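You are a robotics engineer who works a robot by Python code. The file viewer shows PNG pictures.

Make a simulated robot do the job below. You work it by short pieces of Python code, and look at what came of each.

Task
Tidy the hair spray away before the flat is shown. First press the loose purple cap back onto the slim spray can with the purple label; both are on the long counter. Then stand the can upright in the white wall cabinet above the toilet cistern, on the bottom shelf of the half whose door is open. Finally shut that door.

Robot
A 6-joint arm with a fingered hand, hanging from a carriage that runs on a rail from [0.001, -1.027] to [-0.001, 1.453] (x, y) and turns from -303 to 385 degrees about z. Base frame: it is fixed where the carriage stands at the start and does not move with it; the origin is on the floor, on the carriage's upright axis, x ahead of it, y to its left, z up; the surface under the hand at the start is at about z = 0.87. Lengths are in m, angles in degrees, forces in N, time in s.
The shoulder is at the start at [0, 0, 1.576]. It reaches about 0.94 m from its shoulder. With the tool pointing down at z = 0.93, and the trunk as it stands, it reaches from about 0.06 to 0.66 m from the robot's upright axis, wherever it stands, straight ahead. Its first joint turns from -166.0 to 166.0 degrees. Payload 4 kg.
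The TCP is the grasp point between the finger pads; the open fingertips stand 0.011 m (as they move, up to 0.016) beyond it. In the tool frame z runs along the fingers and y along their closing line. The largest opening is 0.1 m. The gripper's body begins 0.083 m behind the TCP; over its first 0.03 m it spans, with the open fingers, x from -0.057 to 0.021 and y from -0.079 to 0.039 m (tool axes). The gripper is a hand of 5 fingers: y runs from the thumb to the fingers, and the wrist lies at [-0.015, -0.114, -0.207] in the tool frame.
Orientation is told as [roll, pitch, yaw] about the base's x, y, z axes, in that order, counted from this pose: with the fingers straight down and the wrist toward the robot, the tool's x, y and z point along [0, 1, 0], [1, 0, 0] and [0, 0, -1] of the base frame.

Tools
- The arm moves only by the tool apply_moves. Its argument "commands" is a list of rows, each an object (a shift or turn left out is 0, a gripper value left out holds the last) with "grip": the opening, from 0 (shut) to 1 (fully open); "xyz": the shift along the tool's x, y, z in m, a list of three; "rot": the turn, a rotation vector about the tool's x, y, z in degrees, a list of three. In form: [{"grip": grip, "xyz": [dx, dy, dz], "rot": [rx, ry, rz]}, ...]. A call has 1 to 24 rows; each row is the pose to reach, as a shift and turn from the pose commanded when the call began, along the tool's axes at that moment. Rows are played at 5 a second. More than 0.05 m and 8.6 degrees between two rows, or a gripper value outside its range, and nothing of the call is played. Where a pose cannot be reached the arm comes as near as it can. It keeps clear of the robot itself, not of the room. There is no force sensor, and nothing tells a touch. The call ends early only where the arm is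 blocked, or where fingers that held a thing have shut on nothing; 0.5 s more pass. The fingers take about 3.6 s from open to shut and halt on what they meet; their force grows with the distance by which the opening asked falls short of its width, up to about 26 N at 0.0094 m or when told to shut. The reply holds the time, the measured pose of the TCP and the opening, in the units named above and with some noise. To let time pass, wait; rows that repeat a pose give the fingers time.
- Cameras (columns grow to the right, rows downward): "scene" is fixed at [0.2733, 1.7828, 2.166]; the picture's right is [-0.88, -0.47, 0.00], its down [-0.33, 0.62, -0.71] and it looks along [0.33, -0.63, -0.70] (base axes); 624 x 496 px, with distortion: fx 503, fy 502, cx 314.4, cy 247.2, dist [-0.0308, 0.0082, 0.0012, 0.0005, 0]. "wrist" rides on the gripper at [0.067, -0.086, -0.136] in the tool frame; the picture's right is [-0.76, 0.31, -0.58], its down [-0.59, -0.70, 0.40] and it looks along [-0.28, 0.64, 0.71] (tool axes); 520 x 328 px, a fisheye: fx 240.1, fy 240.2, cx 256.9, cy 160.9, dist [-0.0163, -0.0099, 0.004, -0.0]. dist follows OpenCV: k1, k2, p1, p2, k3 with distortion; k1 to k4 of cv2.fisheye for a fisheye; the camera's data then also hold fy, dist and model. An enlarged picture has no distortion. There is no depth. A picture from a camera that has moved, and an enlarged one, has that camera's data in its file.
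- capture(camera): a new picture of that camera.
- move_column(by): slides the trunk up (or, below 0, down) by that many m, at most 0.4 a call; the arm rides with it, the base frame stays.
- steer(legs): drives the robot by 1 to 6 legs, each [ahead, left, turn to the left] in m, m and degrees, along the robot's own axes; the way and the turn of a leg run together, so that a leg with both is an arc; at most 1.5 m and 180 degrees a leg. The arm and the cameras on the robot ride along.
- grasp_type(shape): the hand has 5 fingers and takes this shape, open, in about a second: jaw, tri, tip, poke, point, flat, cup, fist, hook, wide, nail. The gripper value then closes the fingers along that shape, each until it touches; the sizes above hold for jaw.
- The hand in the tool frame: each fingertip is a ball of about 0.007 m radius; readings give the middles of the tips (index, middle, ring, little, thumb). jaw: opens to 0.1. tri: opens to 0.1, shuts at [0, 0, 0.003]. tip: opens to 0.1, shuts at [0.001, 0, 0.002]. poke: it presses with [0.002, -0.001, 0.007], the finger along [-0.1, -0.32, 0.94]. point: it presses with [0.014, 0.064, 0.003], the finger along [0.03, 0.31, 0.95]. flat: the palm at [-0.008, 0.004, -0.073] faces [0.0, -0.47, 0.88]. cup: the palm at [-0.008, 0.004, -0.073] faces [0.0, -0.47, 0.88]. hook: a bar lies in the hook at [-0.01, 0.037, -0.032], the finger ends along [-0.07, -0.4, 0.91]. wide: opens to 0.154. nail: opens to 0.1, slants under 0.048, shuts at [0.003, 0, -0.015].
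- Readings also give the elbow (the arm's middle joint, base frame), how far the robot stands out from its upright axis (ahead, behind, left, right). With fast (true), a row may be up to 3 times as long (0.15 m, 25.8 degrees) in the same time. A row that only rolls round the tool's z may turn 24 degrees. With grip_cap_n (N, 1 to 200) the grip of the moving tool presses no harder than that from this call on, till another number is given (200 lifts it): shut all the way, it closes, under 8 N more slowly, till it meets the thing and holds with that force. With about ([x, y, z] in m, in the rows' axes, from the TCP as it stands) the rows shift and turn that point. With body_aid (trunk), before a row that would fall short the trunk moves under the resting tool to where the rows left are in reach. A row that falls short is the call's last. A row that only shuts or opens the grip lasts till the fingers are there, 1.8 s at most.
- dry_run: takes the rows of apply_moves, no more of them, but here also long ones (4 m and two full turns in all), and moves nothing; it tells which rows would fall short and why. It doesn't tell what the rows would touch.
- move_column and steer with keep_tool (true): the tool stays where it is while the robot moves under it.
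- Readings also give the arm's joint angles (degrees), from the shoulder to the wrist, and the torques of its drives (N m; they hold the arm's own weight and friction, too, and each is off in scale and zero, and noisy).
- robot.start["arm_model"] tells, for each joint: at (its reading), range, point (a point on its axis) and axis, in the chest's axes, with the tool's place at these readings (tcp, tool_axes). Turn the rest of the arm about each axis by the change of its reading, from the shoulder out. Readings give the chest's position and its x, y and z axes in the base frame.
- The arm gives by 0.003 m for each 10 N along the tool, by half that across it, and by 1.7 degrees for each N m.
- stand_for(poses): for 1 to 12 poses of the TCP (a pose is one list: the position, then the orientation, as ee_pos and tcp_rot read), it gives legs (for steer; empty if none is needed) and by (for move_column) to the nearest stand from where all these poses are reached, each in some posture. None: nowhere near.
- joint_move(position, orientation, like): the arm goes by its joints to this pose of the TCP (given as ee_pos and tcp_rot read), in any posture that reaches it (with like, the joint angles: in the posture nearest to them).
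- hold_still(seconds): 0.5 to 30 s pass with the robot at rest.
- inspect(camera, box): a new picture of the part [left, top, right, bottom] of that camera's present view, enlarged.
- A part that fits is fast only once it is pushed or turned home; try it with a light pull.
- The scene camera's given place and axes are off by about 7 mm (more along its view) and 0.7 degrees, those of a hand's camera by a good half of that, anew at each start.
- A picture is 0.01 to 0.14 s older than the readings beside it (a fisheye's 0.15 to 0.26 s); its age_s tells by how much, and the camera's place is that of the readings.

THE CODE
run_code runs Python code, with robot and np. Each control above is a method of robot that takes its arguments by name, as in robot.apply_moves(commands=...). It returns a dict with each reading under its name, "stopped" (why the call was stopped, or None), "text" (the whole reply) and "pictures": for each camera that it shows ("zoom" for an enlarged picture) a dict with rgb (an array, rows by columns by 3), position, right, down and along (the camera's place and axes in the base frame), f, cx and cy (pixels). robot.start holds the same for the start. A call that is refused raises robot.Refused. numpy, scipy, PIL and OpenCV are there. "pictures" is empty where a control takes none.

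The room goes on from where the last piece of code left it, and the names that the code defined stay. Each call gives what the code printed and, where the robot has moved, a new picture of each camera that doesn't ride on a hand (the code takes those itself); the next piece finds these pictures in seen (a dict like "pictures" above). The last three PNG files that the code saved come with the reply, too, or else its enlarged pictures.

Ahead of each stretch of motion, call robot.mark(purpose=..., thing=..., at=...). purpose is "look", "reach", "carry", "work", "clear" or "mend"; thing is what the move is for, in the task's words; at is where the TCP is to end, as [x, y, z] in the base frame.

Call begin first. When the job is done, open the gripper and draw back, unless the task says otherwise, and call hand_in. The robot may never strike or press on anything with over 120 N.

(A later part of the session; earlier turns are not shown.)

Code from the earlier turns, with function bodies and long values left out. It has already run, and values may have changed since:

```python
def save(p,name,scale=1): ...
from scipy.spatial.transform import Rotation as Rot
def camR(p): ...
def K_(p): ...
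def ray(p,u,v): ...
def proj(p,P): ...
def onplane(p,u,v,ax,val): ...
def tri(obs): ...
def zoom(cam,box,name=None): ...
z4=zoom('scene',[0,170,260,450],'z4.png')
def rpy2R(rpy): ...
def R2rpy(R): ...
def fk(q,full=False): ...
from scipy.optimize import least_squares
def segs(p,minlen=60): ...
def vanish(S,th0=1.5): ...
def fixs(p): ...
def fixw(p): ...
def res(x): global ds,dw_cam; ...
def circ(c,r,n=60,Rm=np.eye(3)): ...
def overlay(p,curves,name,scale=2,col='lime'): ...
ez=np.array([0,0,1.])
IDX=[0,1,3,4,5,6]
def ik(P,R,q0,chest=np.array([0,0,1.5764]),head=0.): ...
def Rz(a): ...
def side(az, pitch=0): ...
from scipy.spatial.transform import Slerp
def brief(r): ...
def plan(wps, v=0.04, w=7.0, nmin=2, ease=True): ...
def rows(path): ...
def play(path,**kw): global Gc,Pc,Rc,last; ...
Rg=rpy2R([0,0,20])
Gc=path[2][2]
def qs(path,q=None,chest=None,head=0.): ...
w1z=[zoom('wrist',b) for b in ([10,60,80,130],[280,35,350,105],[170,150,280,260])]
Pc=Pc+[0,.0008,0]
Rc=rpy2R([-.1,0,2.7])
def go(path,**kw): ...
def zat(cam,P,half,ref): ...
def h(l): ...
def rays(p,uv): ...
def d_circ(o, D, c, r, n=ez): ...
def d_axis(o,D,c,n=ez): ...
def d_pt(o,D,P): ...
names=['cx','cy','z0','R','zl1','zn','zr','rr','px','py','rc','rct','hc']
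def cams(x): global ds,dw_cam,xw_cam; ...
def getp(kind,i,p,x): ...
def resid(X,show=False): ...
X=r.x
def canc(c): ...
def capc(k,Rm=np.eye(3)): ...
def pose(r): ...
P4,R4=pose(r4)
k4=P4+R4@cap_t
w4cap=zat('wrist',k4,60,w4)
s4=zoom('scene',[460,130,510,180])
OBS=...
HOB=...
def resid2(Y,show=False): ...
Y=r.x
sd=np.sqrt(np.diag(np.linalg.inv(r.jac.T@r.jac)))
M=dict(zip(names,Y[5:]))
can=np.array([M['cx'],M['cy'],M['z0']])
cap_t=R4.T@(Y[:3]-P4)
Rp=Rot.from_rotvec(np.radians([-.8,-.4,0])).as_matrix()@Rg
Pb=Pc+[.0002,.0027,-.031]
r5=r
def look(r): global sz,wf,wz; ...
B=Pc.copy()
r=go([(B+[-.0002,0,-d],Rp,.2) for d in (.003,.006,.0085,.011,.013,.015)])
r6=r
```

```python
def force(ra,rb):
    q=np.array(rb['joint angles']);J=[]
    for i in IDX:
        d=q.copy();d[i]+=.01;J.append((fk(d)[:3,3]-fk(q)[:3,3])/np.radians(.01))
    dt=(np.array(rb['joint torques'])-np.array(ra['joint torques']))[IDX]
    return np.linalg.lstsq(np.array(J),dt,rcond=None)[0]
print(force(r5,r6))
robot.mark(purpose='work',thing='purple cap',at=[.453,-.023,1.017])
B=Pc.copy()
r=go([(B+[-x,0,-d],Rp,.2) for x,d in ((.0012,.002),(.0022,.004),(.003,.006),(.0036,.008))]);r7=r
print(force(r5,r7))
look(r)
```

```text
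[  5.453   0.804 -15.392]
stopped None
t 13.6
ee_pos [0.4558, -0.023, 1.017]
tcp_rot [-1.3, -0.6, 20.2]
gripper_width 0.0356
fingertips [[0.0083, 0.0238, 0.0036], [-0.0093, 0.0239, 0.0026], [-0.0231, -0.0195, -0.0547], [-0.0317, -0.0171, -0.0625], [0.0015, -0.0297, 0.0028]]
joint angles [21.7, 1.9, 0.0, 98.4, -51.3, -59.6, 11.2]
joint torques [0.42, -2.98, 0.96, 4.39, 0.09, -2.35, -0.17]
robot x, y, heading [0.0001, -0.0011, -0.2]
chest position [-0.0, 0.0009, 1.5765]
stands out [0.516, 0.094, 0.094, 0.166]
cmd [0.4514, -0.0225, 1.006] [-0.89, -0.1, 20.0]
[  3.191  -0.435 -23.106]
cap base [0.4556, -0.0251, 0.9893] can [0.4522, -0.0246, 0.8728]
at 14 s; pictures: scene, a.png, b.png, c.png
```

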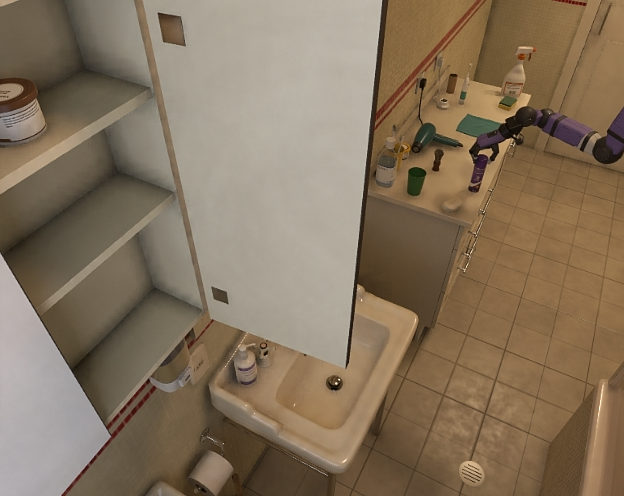

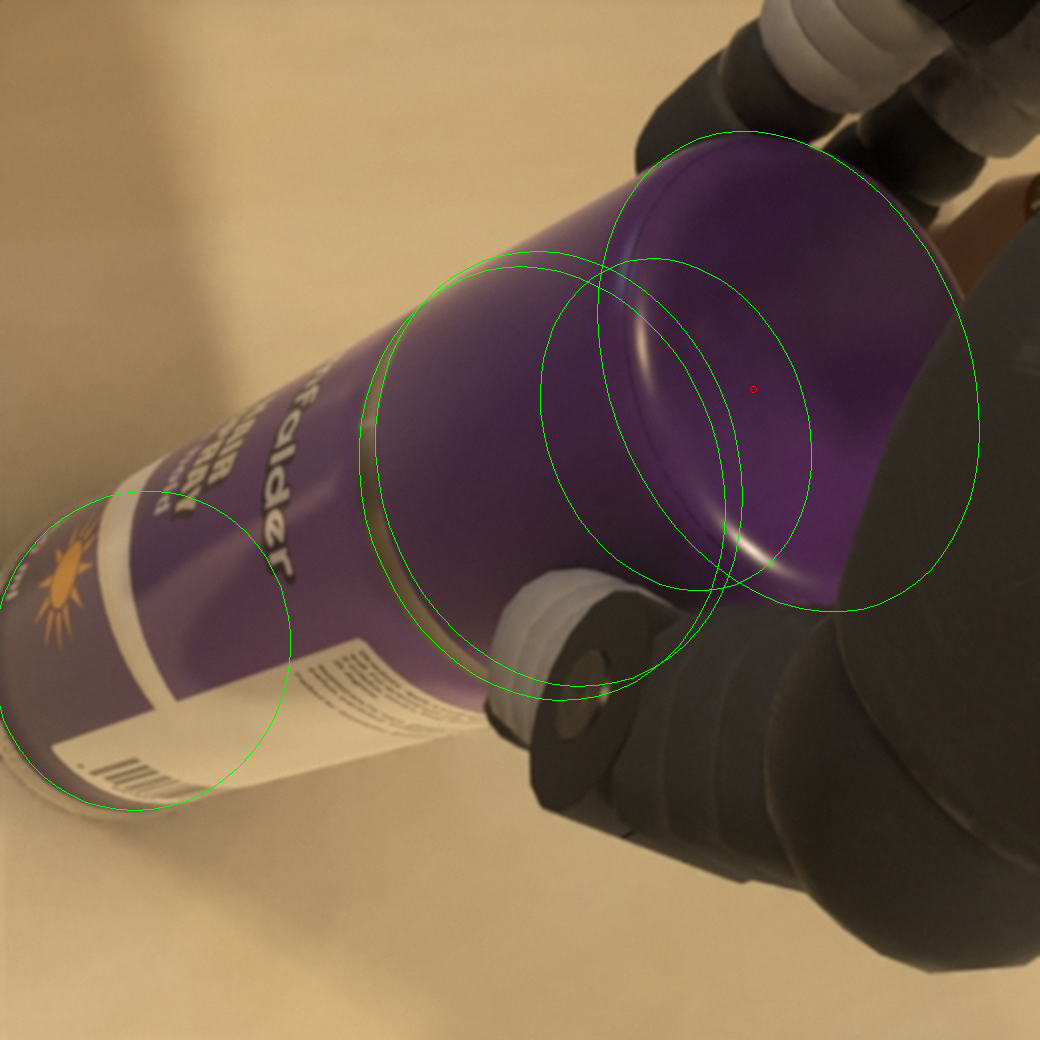

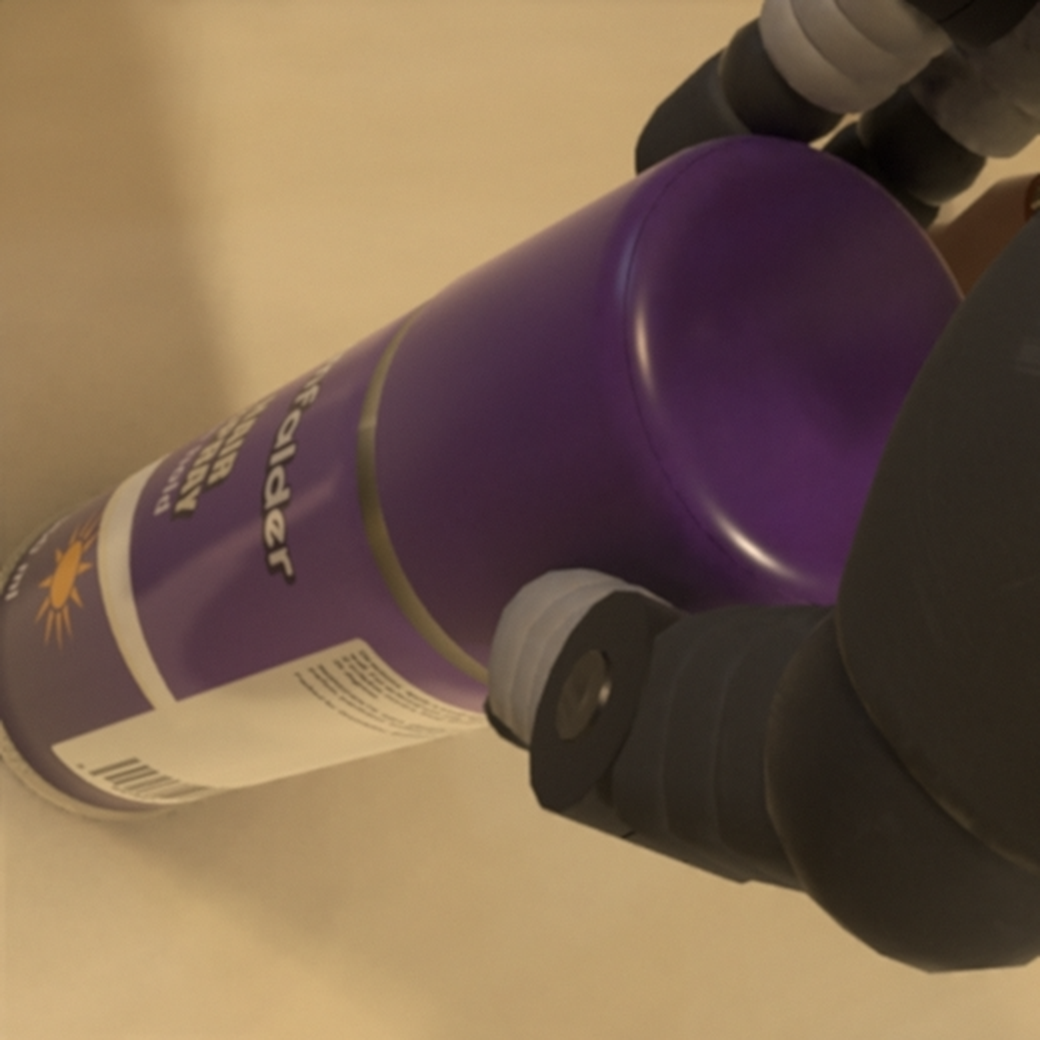

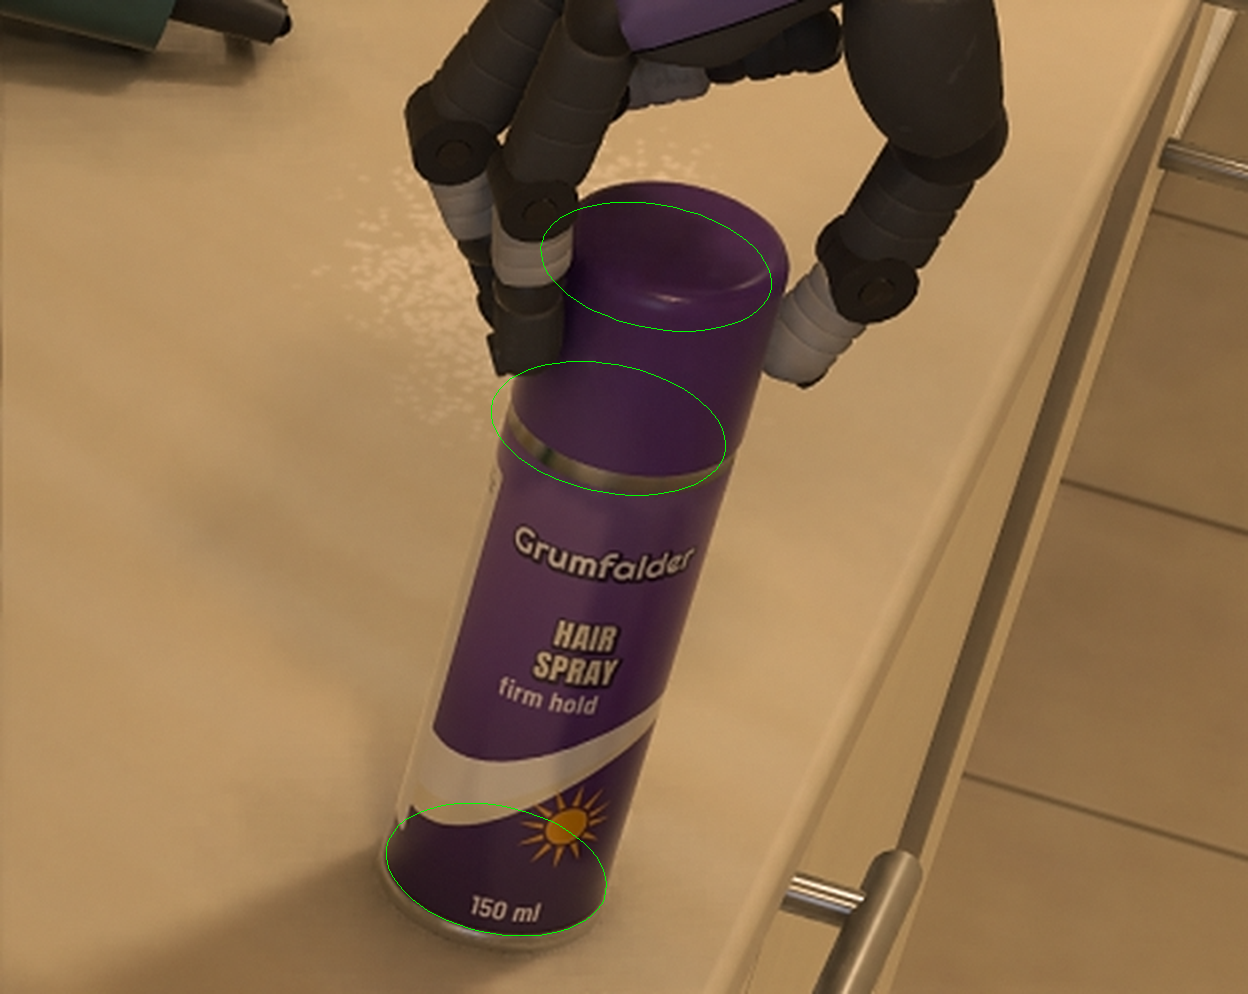

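```python
robot.mark(purpose='work',thing='purple cap',at=[.453,-.023,1.026])
r=go([(np.array([x,-.0225,z]),Rp,.2) for x,z in ((.4528,1.011),(.4542,1.016),(.4552,1.021),(.4552,1.025),(.4552,1.028))]);r8=r
print(force(r5,r8))
look(r)
```

```text
stopped None
t 15.0
ee_pos [0.4525, -0.0229, 1.0276]
tcp_rot [-0.8, 0.0, 20.3]
gripper_width 0.0347
fingertips [[0.0083, 0.0238, 0.0036], [-0.0091, 0.0242, 0.0042], [-0.0231, -0.0195, -0.0547], [-0.0317, -0.0171, -0.0625], [0.0015, -0.0297, 0.0028]]
joint angles [22.2, 3.1, 0.0, 99.5, -56.1, -61.4, 15.9]
joint torques [0.44, 5.81, 1.15, 13.11, 0.32, 0.57, 0.24]
robot x, y, heading [0.0001, -0.0011, -0.2]
chest position [-0.0006, 0.0001, 1.576]
stands out [0.514, 0.094, 0.094, 0.172]
cmd [0.4552, -0.0225, 1.028] [-0.89, -0.1, 20.0]
[0.541 0.124 1.174]
cap base [0.452, -0.0249, 0.9999] can [0.4522, -0.0246, 0.8728]
at 15 s; pictures: scene, a.png, b.png, c.png
```

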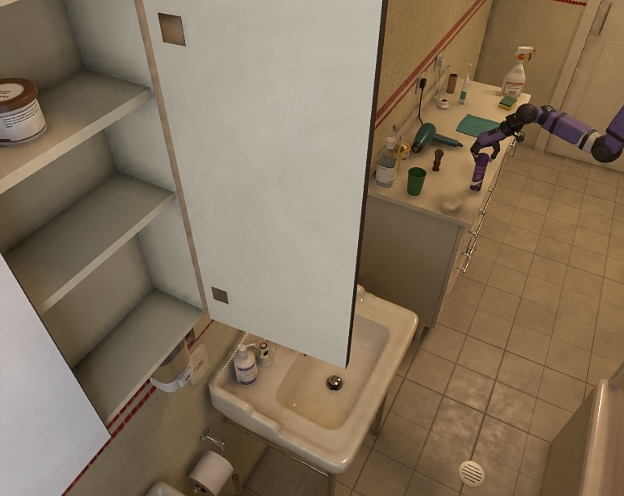

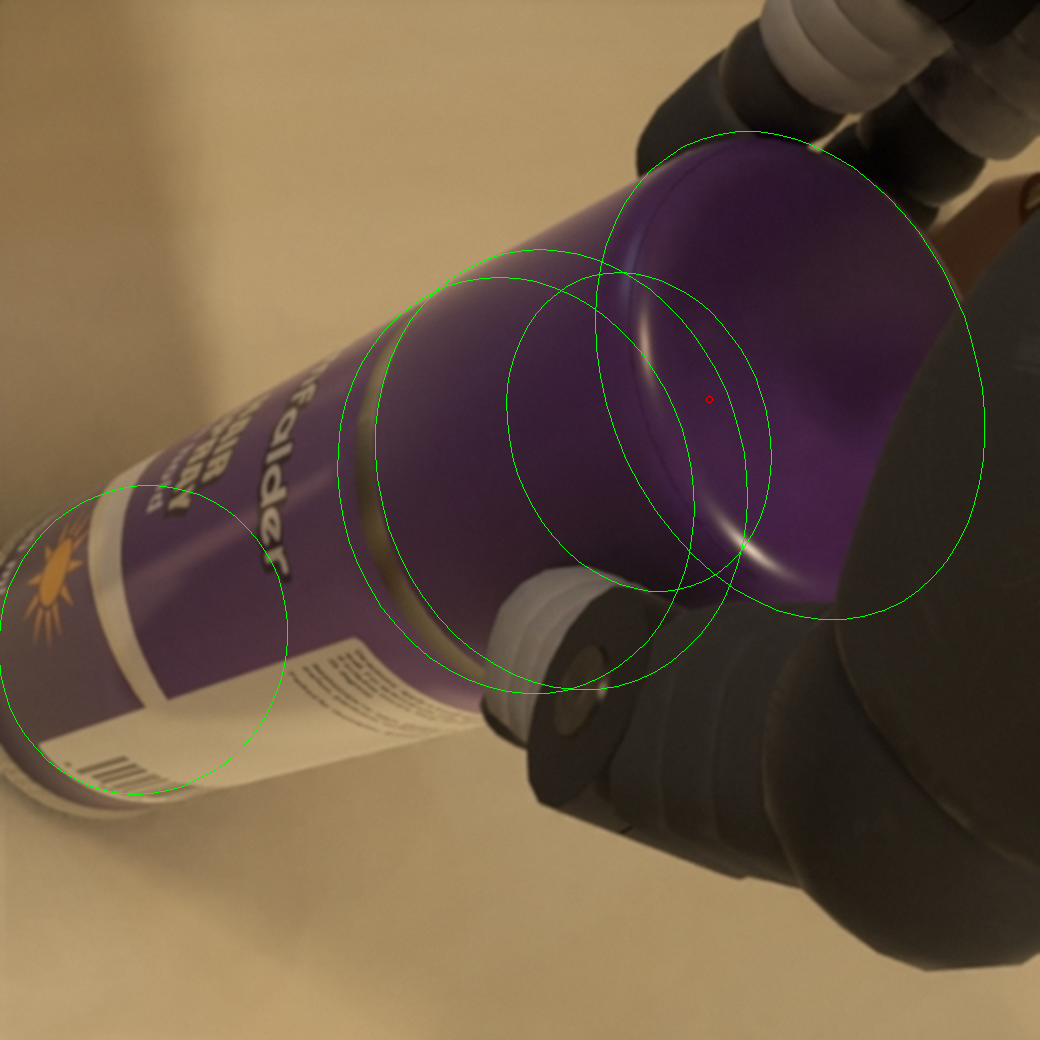

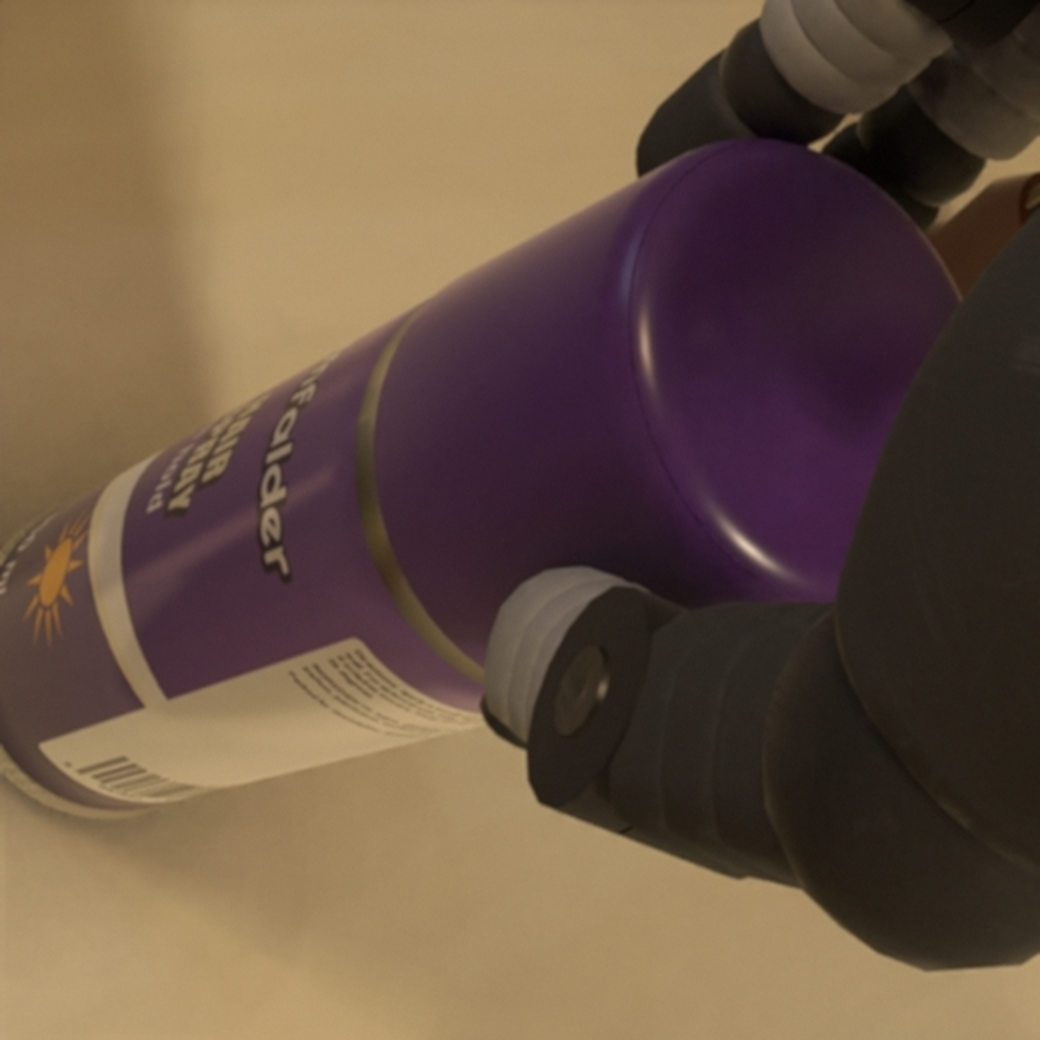

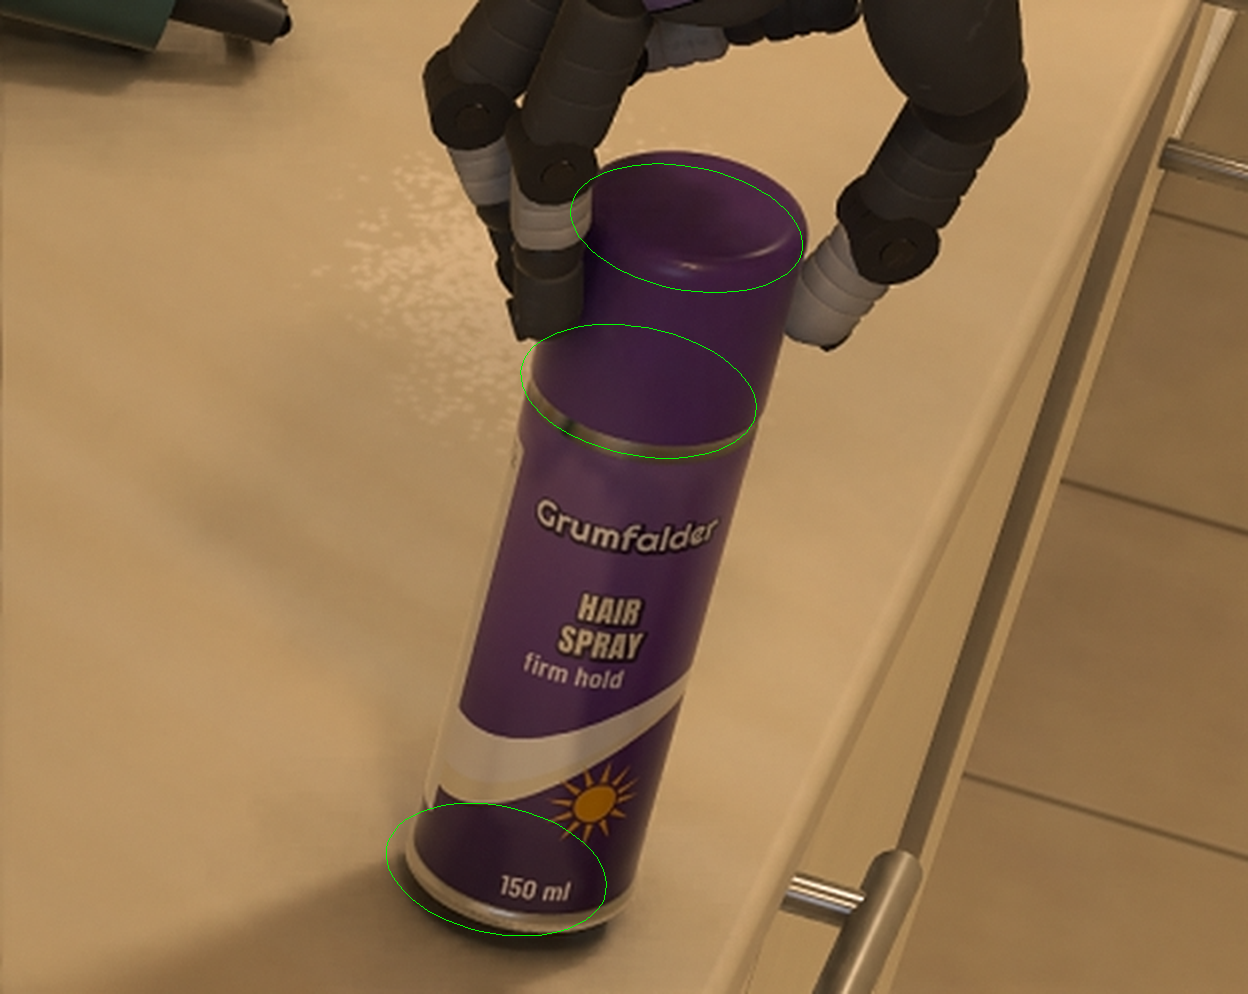

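```python
def chain(pts,rs,n=5):
    out=[]
    for i in range(len(pts)-1):
        for t in np.linspace(0,1,n): out.append(np.r_[np.array(pts[i])*(1-t)+np.array(pts[i+1])*t,rs[i]*(1-t)+rs[i+1]*t])
    return out
def hand(g,shape='tri'):
    a=.007+.05*g
    H=chain([(.008,a,0),(.014,.022+.45*a,-.035),(.012,.022,-.08)],[.008,.01,.012])+chain([(-.009,a,.005),(-.008,.032+.45*a,-.04),(-.008,.025,-.08)],[.008,.01,.012])
    if shape=='tri': H+=chain([(-.024,-.015,-.035),(-.028,.025,-.033),(-.028,.022,-.082)],[.008,.01,.012])+chain([(-.035,-.013,-.041),(-.046,.018,-.045),(-.047,.017,-.088)],[.008,.01,.012])
    else: H+=chain([(-.028,a,0),(-.028,.028+.45*a,-.04),(-.028,.022,-.082)],[.008,.01,.012])+chain([(-.043,a,-.018),(-.046,.02+.45*a,-.052),(-.047,.017,-.088)],[.008,.01,.012])
    H+=chain([(0,-a,.003),(0,-.022-.64*a,-.02),(0,-.05,-.06),(0,-.04,-.11)],[.009,.011,.016,.018])
    for x in (.003,-.018,-.04): H+=chain([(x,.015,-.088),(x*.6-.005,-.05,-.125)],[.018,.022])
    H+=chain([(-.015,-.06,-.135),(-.015,-.114,-.207)],[.036,.048])+[np.array([.067,-.09,-.143,.026])]
    return np.array(H)
def clear_can(P,R,g,c,shape='tri'):
    H=hand(g,shape);Q=H[:,:3]@R.T+P-c
    dr=np.hypot(Q[:,0],Q[:,1])-.0235;dz=Q[:,2]-.164
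    d=np.where((dr>0)&(dz>0),np.hypot(dr,dz),np.maximum(dr,dz))-H[:,3]
    return d.min(),(Q[:,2]-H[:,3]).min()
can2=np.array([.450,-.0243,.8728])
Rs=side(28,4)
Pgs=can2+ez*.092+Rs[:,2]*.001
Ppre=Pgs-Rs[:,2]*.06
save_=(Pc.copy(),Rc.copy(),Gc)
Pc=np.array([.4552,-.0225,1.018]);Gc=.85
sl=Slerp([0,1],Rot.from_matrix([Rc,Rs]))
path2=plan([([.443,-.035,1.052],sl(.22).as_matrix(),1),([.408,-.055,1.035],sl(.58).as_matrix(),1),(Ppre,Rs,1)],w=7.6)
Pc,Rc,Gc=save_
q=last['joint angles']
for P,R,g in path2:
    q,e,p=ik(P,R,q);print(P,q.round(0),round(e,1),np.array(clear_can(P,R,g,can2)))
print(len(path2),robot.dry_run(commands=rows(path2))['text'])
```

```text
[ 0.454 -0.024  1.024] [ 23.   2.   0.  99. -55. -59.  16.] 0.0 [0.012 0.137]
[ 0.452 -0.027  1.035] [ 26.   2.   0. 100. -59. -55.  23.] 0.0 [0.018 0.146]
[ 0.448 -0.031  1.047] [ 30.   0.   0. 102. -63. -51.  29.] 0.0 [0.024 0.155]
[ 0.443 -0.035  1.052] [ 34.  -2.   0. 102. -63. -45.  33.] 0.0 [0.027 0.156]
[ 0.437 -0.039  1.051] [ 38.  -4.   0. 102. -63. -39.  35.] 0.0 [0.025 0.153]
[ 0.429 -0.045  1.049] [ 41.  -7.   0. 100. -62. -33.  37.] 0.0 [0.023 0.149]
[ 0.421 -0.05   1.045] [ 45.  -9.   0.  99. -62. -27.  38.] 0.0 [0.023 0.145]
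[ 0.413 -0.053  1.041] [ 48. -11.   0.  96. -61. -20.  40.] 0.0 [0.025 0.14 ]
[ 0.408 -0.055  1.036] [ 50. -13.   0.  93. -60. -14.  42.] 0.0 [0.027 0.136]
[ 0.406 -0.055  1.03 ] [ 50. -14.   0.  90. -57.  -8.  44.] 0.0 [0.028 0.131]
[ 0.403 -0.055  1.021] [ 50. -15.   0.  85. -54.  -1.  46.] 0.0 [0.031 0.123]
[ 0.401 -0.055  1.011] [ 48. -16.   0.  80. -51.   6.  49.] 0.0 [0.037 0.105]
[ 0.4   -0.054  0.999] [ 45. -16.   0.  75. -46.  15.  53.] 0.0 [0.042 0.086]
[ 0.398 -0.053  0.985] [ 39. -15.   0.  69. -38.  24.  59.] 0.0 [0.046 0.066]
[ 0.398 -0.052  0.974] [ 32. -14.   0.  65. -29.  32.  68.] 0.0 [0.047 0.051]
[ 0.398 -0.052  0.969] [ 27. -14.   0.  63. -22.  35.  74.] 0.0 [0.047 0.043]
16 every row is in reach
fingertips at the last pose, as now bent (base frame): [[0.412, -0.071, 0.976], [0.411, -0.073, 0.959], [0.337, -0.062, 0.949], [0.332, -0.068, 0.941], [0.385, -0.024, 0.969]]
at 15 s; pictures: scene
```

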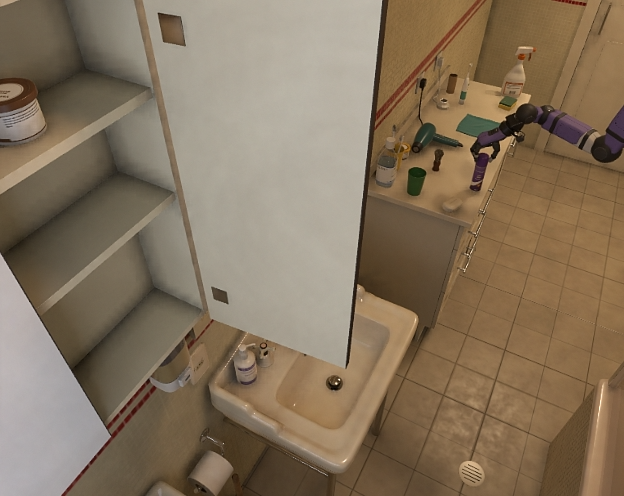

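```python
robot.mark(purpose='clear',thing='purple cap',at=[.453,-.023,1.018])
Pd=np.array([.4552,-.0225,1.0175])
r=go([(Pd+ez*.006,Rp,.2),(Pd+ez*.002,Rp,.2),(Pd,Rp,.2),(Pd,Rp,.8)])
Ppre=Pgs-Rs[:,2]*.05
robot.mark(purpose='reach',thing='spray can',at=Pgs.tolist())
sl=Slerp([0,1],Rot.from_matrix([Rc,Rs]))
path2=plan([([.445,-.033,1.05],sl(.22).as_matrix(),1),([.415,-.05,1.033],sl(.58).as_matrix(),1),(Ppre,Rs,1)],w=7.6)
print([round(clear_can(*p,can2)[0],3) for p in path2])
r=go(path2)
wf=robot.capture(camera='wrist')['pictures']['wrist']
def cappedc(c,Rm=np.eye(3)): return [circ(c+Rm[:,2]*.004,M['R'],Rm=Rm),circ(c+Rm[:,2]*M['zl1'],M['R'],Rm=Rm),circ(c+Rm[:,2]*.1615,.0225,Rm=Rm)]
overlay(fixw(wf),cappedc(can2),'a.png')
sz=zoom('scene',[455,140,525,200]);overlay(fixs(sz),cappedc(can2),'c.png')
```

```text
stopped None
t 17.2
ee_pos [0.4523, -0.0225, 1.0176]
tcp_rot [-0.8, 0.0, 20.3]
gripper_width 0.08
fingertips [[0.009, 0.0456, 0.0026], [-0.0088, 0.0461, 0.0041], [-0.024, -0.0172, -0.0403], [-0.033, -0.0159, -0.0507], [-0.0002, -0.0477, 0.0038]]
joint angles [21.8, 2.4, 0.0, 98.3, -52.9, -60.4, 12.8]
joint torques [0.23, 4.93, 1.0, 13.12, 0.35, 0.48, 0.14]
robot x, y, heading [0.0001, -0.0011, -0.2]
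chest position [-0.0006, 0.0001, 1.576]
stands out [0.524, 0.094, 0.094, 0.168]
cmd [0.4552, -0.0225, 1.0175] [-0.89, -0.1, 20.0]
[np.float64(0.011), np.float64(0.016), np.float64(0.022), np.float64(0.027), np.float64(0.025), np.float64(0.023), np.float64(0.022), np.float64(0.022), np.float64(0.023), np.float64(0.024), np.float64(0.026), np.float64(0.031), np.float64(0.036), np.float64(0.039), np.float64(0.041), np.float64(0.041)]
stopped None
t 20.9
ee_pos [0.4039, -0.0474, 0.9684]
tcp_rot [86.2, -0.3, -61.7]
gripper_width 0.0992
fingertips [[0.009, 0.0564, 0.0002], [-0.0079, 0.0565, 0.0038], [-0.0239, -0.0158, -0.0416], [-0.0335, -0.0155, -0.0489], [-0.0009, -0.0576, 0.0029]]
joint angles [22.4, -13.3, 0.0, 62.7, -17.0, 36.4, 76.5]
joint torques [0.33, -1.0, 1.03, 11.71, -0.35, 0.9, 0.05]
robot x, y, heading [0.0001, -0.0011, -0.2]
chest position [-0.0006, 0.0001, 1.5761]
stands out [0.445, 0.128, 0.094, 0.129]
cmd [0.4068, -0.0472, 0.9682] [86.0, 0.0, -62.0]
at 21 s; pictures: scene, a.png, c.png
```

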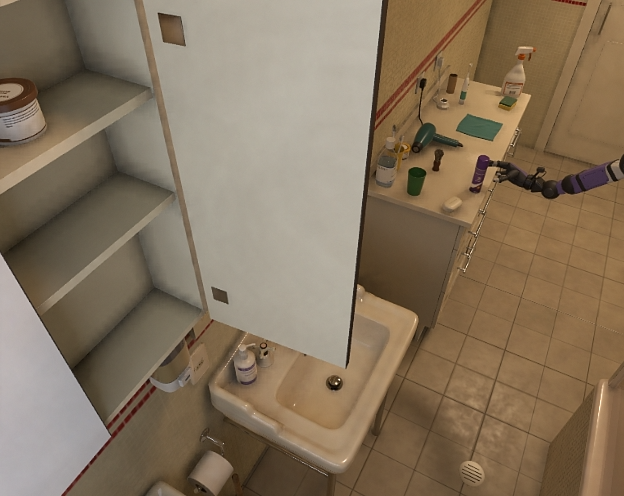

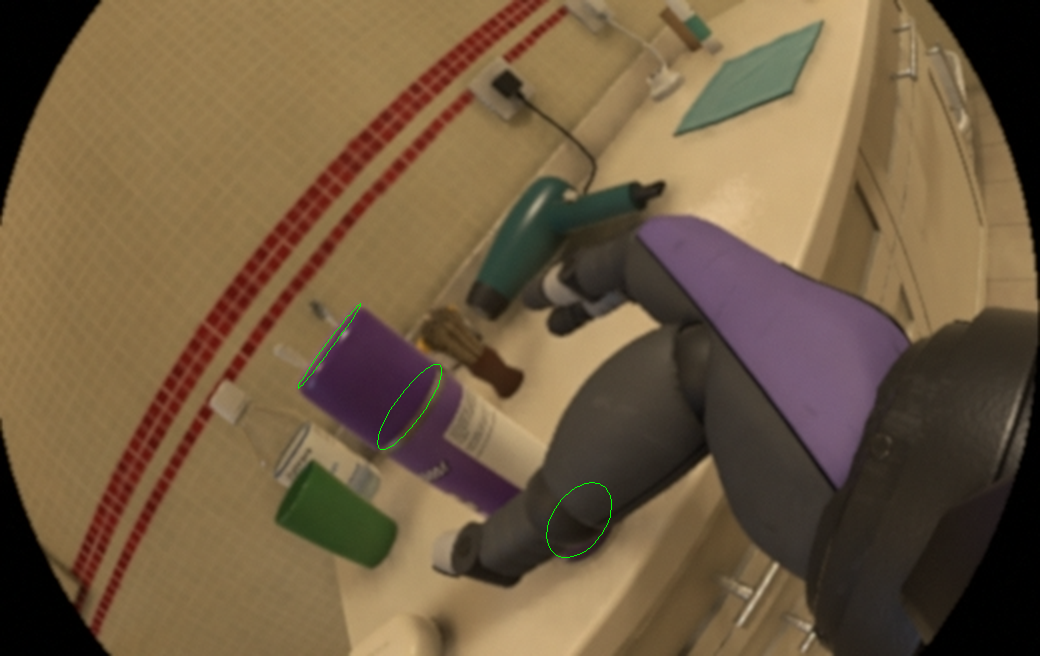

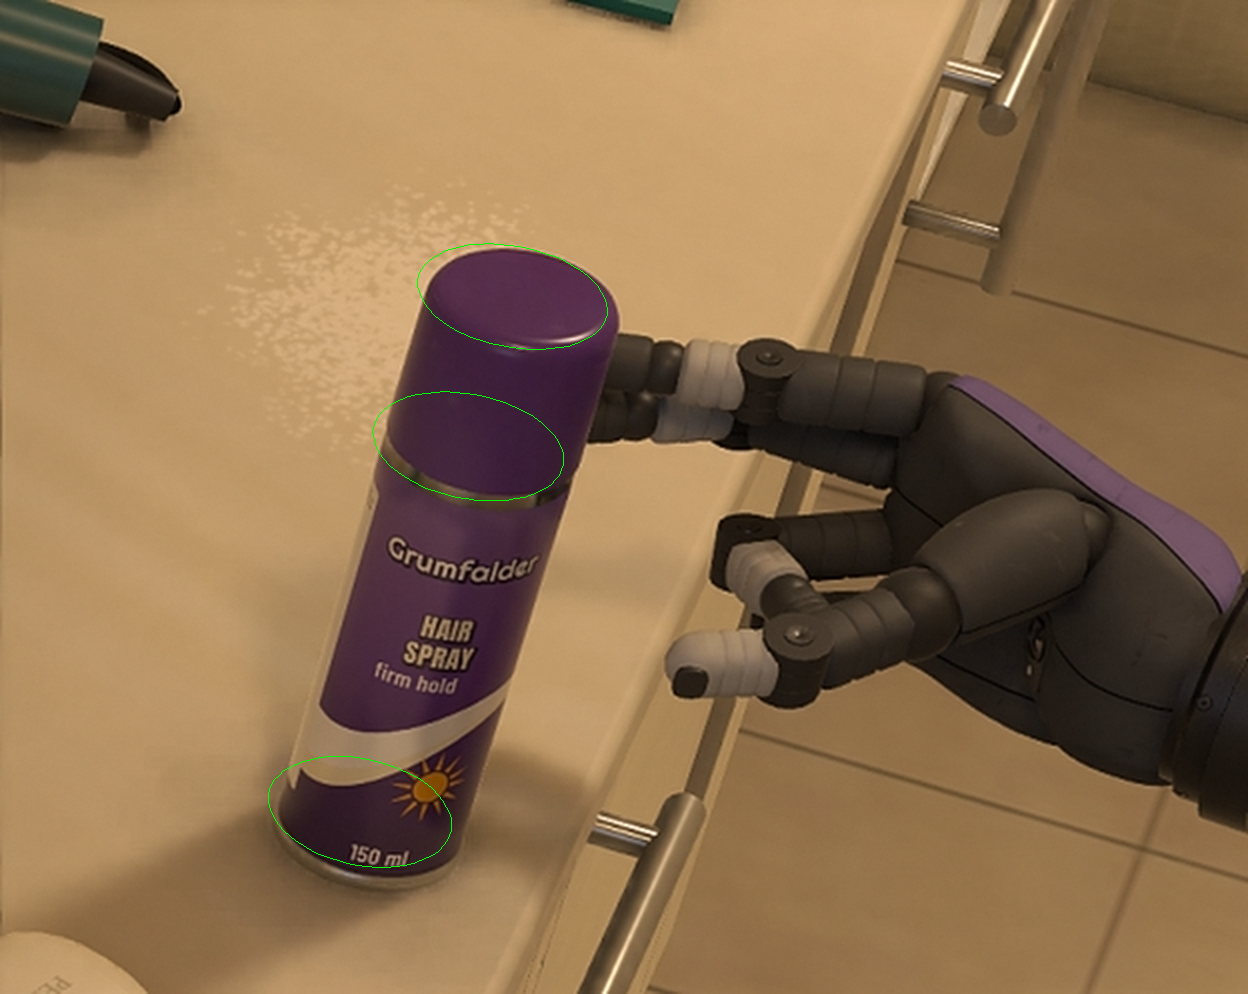

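```python
c_=onplane(fixs(sz),522/2,301/2,2,can2[2]+.1615);print(c_);can2[:2]=c_[:2]
wsock=zoom('wrist',[225,20,275,70],'b.png')
off=np.array(last['ee_pos'])-Pc;Pc=Pc+off   # fold the steady offset into the tracked command
Pgs=can2+ez*.093+Rs[:,2]*.001
robot.mark(purpose='reach',thing='spray can',at=Pgs.tolist())
r=robot.grasp_type(shape='jaw');brief(r)
path=plan([(Pgs,Rs,.72)],v=.017)+[(Pgs,Rs,.25)]
r=go(path);r9=r
wf=robot.capture(camera='wrist')['pictures']['wrist']
overlay(fixw(wf),cappedc(can2),'a.png')
w9=zat('wrist',can2+ez*.11,75,wf)
sz=zoom('scene',[450,145,510,200]);overlay(fixs(sz),cappedc(can2),'c.png')
```

```text
[ 0.447 -0.023  1.034]
stopped None
t 21.8
ee_pos [0.4038, -0.0472, 0.9682]
tcp_rot [86.1, -0.3, -61.7]
gripper_width 0.0994
fingertips [[0.0059, 0.0563, 0.0005], [-0.0116, 0.0568, 0.0045], [-0.0285, 0.0515, 0.0018], [-0.0441, 0.0442, -0.0164], [0.0004, -0.0574, 0.0033]]
joint angles [22.4, -13.4, 0.0, 62.9, -17.0, 36.2, 76.4]
joint torques [0.32, -0.44, 1.18, 11.72, -0.35, 1.04, 0.02]
robot x, y, heading [0.0001, -0.0011, -0.2]
chest position [-0.0006, 0.0001, 1.576]
stands out [0.445, 0.129, 0.094, 0.129]
cmd [0.4039, -0.0474, 0.9684] [86.0, 0.0, -62.0]
stopped None
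t 24.5
ee_pos [0.4496, -0.0232, 0.9636]
tcp_rot [86.1, 0.1, -61.7]
gripper_width 0.0323
fingertips [[0.0055, 0.023, 0.0041], [-0.0122, 0.0227, 0.004], [-0.0284, 0.0241, 0.0], [-0.0434, 0.0215, -0.0124], [0.0015, -0.0319, 0.0029]]
joint angles [2.7, -7.7, 0.0, 57.7, 7.5, 36.7, 92.4]
joint torques [0.35, 0.77, 0.93, 10.87, -0.1, 0.79, 0.07]
robot x, y, heading [0.0001, -0.0011, -0.2]
chest position [-0.0005, 0.0, 1.5761]
stands out [0.475, 0.094, 0.094, 0.1]
cmd [0.4481, -0.023, 0.9657] [86.0, 0.0, -62.0]
at 24 s; pictures: scene, b.png, a.png, c.png
```

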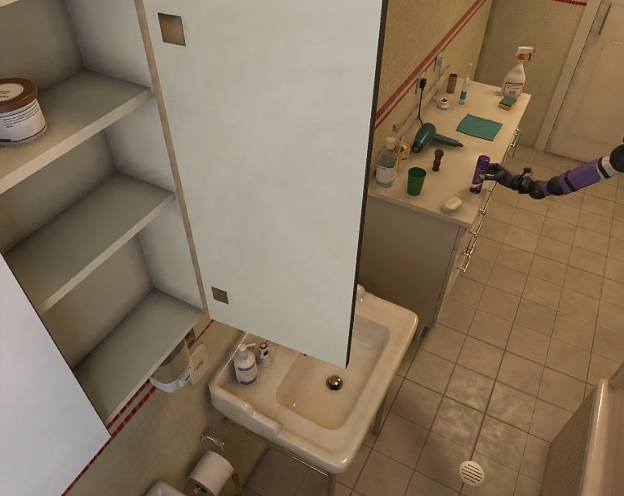

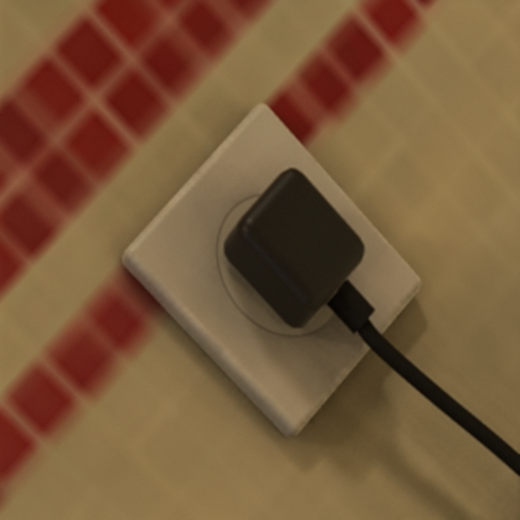

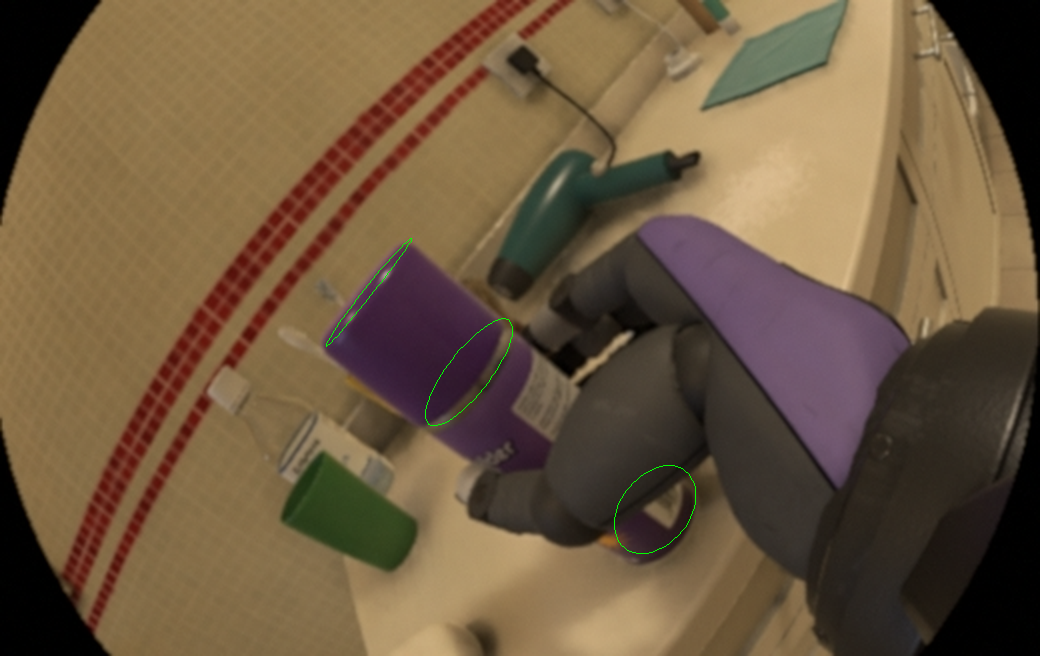

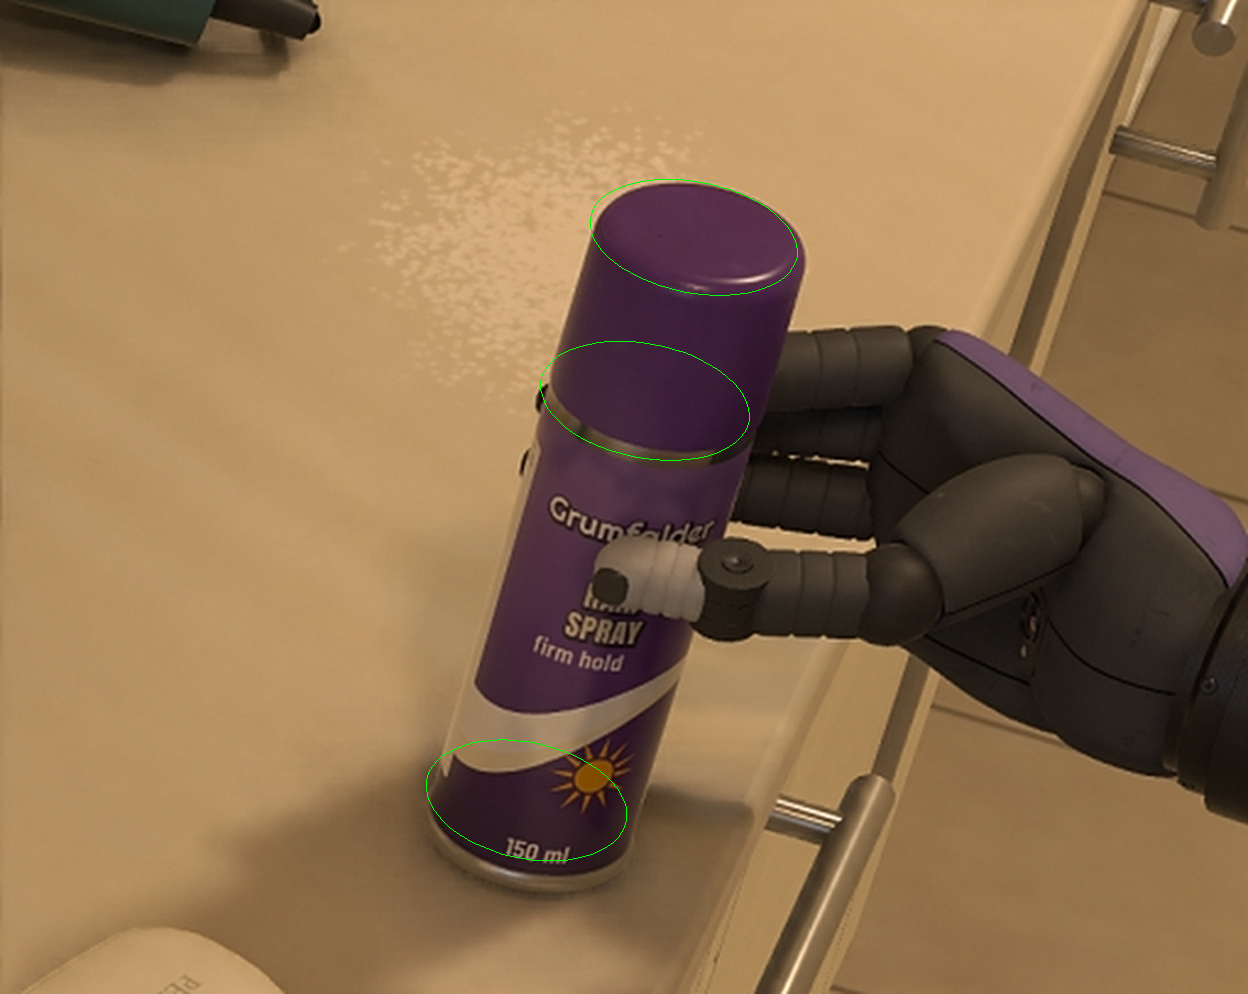

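```python
for a,b in [((194,126),(122,260)),((337,286),(262,103)),((180,418),(422,285)),((47,282),(291,436))]:
    print(tri([(fixw(w1z[1]),*a),(fixw(wsock),*b)]))
# lower red stripe: its top and bottom edge, near the socket and under the cabinet
for xw_ in (.88,.89,.90,.91):
    print(xw_,onplane(fixw(w1z[1]),120,58,0,xw_)[2],onplane(fixw(w1z[1]),85,88,0,xw_)[2],onplane(fixs(z4),260,418,0,xw_)[2],onplane(fixs(z4),283,207,0,xw_))
zA=zoom('scene',[130,260,250,350],'a.png');save(zA,'a.png',2)
zB=zoom('scene',[50,360,170,460]);save(zB,'b.png',2)
zC=zoom('scene',[290,290,400,380]);save(zC,'c.png',2)
```

```text
(array([ 0.881, -0.428,  1.1  ]), [0.0014665719909237472, 0.0014665719909242134])
(array([ 0.877, -0.51 ,  1.101]), [0.002232197713455436, 0.002232197713455358])
(array([ 0.877, -0.51 ,  1.018]), [0.002114845797614291, 0.0021148457976143606])
(array([ 0.879, -0.428,  1.018]), [0.0006978529776974507, 0.0006978529776974416])
0.88 1.0986984821269048 1.0823511387138838 1.0789728497946314 [0.88  1.322 1.369]
0.89 1.095277051046327 1.0786351370576859 1.0611737929167862 [0.89  1.315 1.356]
0.9 1.0918556199657494 1.0749191354014882 1.0433747360389414 [0.9   1.307 1.342]
0.91 1.0884341888851716 1.0712031337452905 1.0255756791610964 [0.91  1.3   1.329]
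at 24 s; pictures: a.png, b.png, c.png
```

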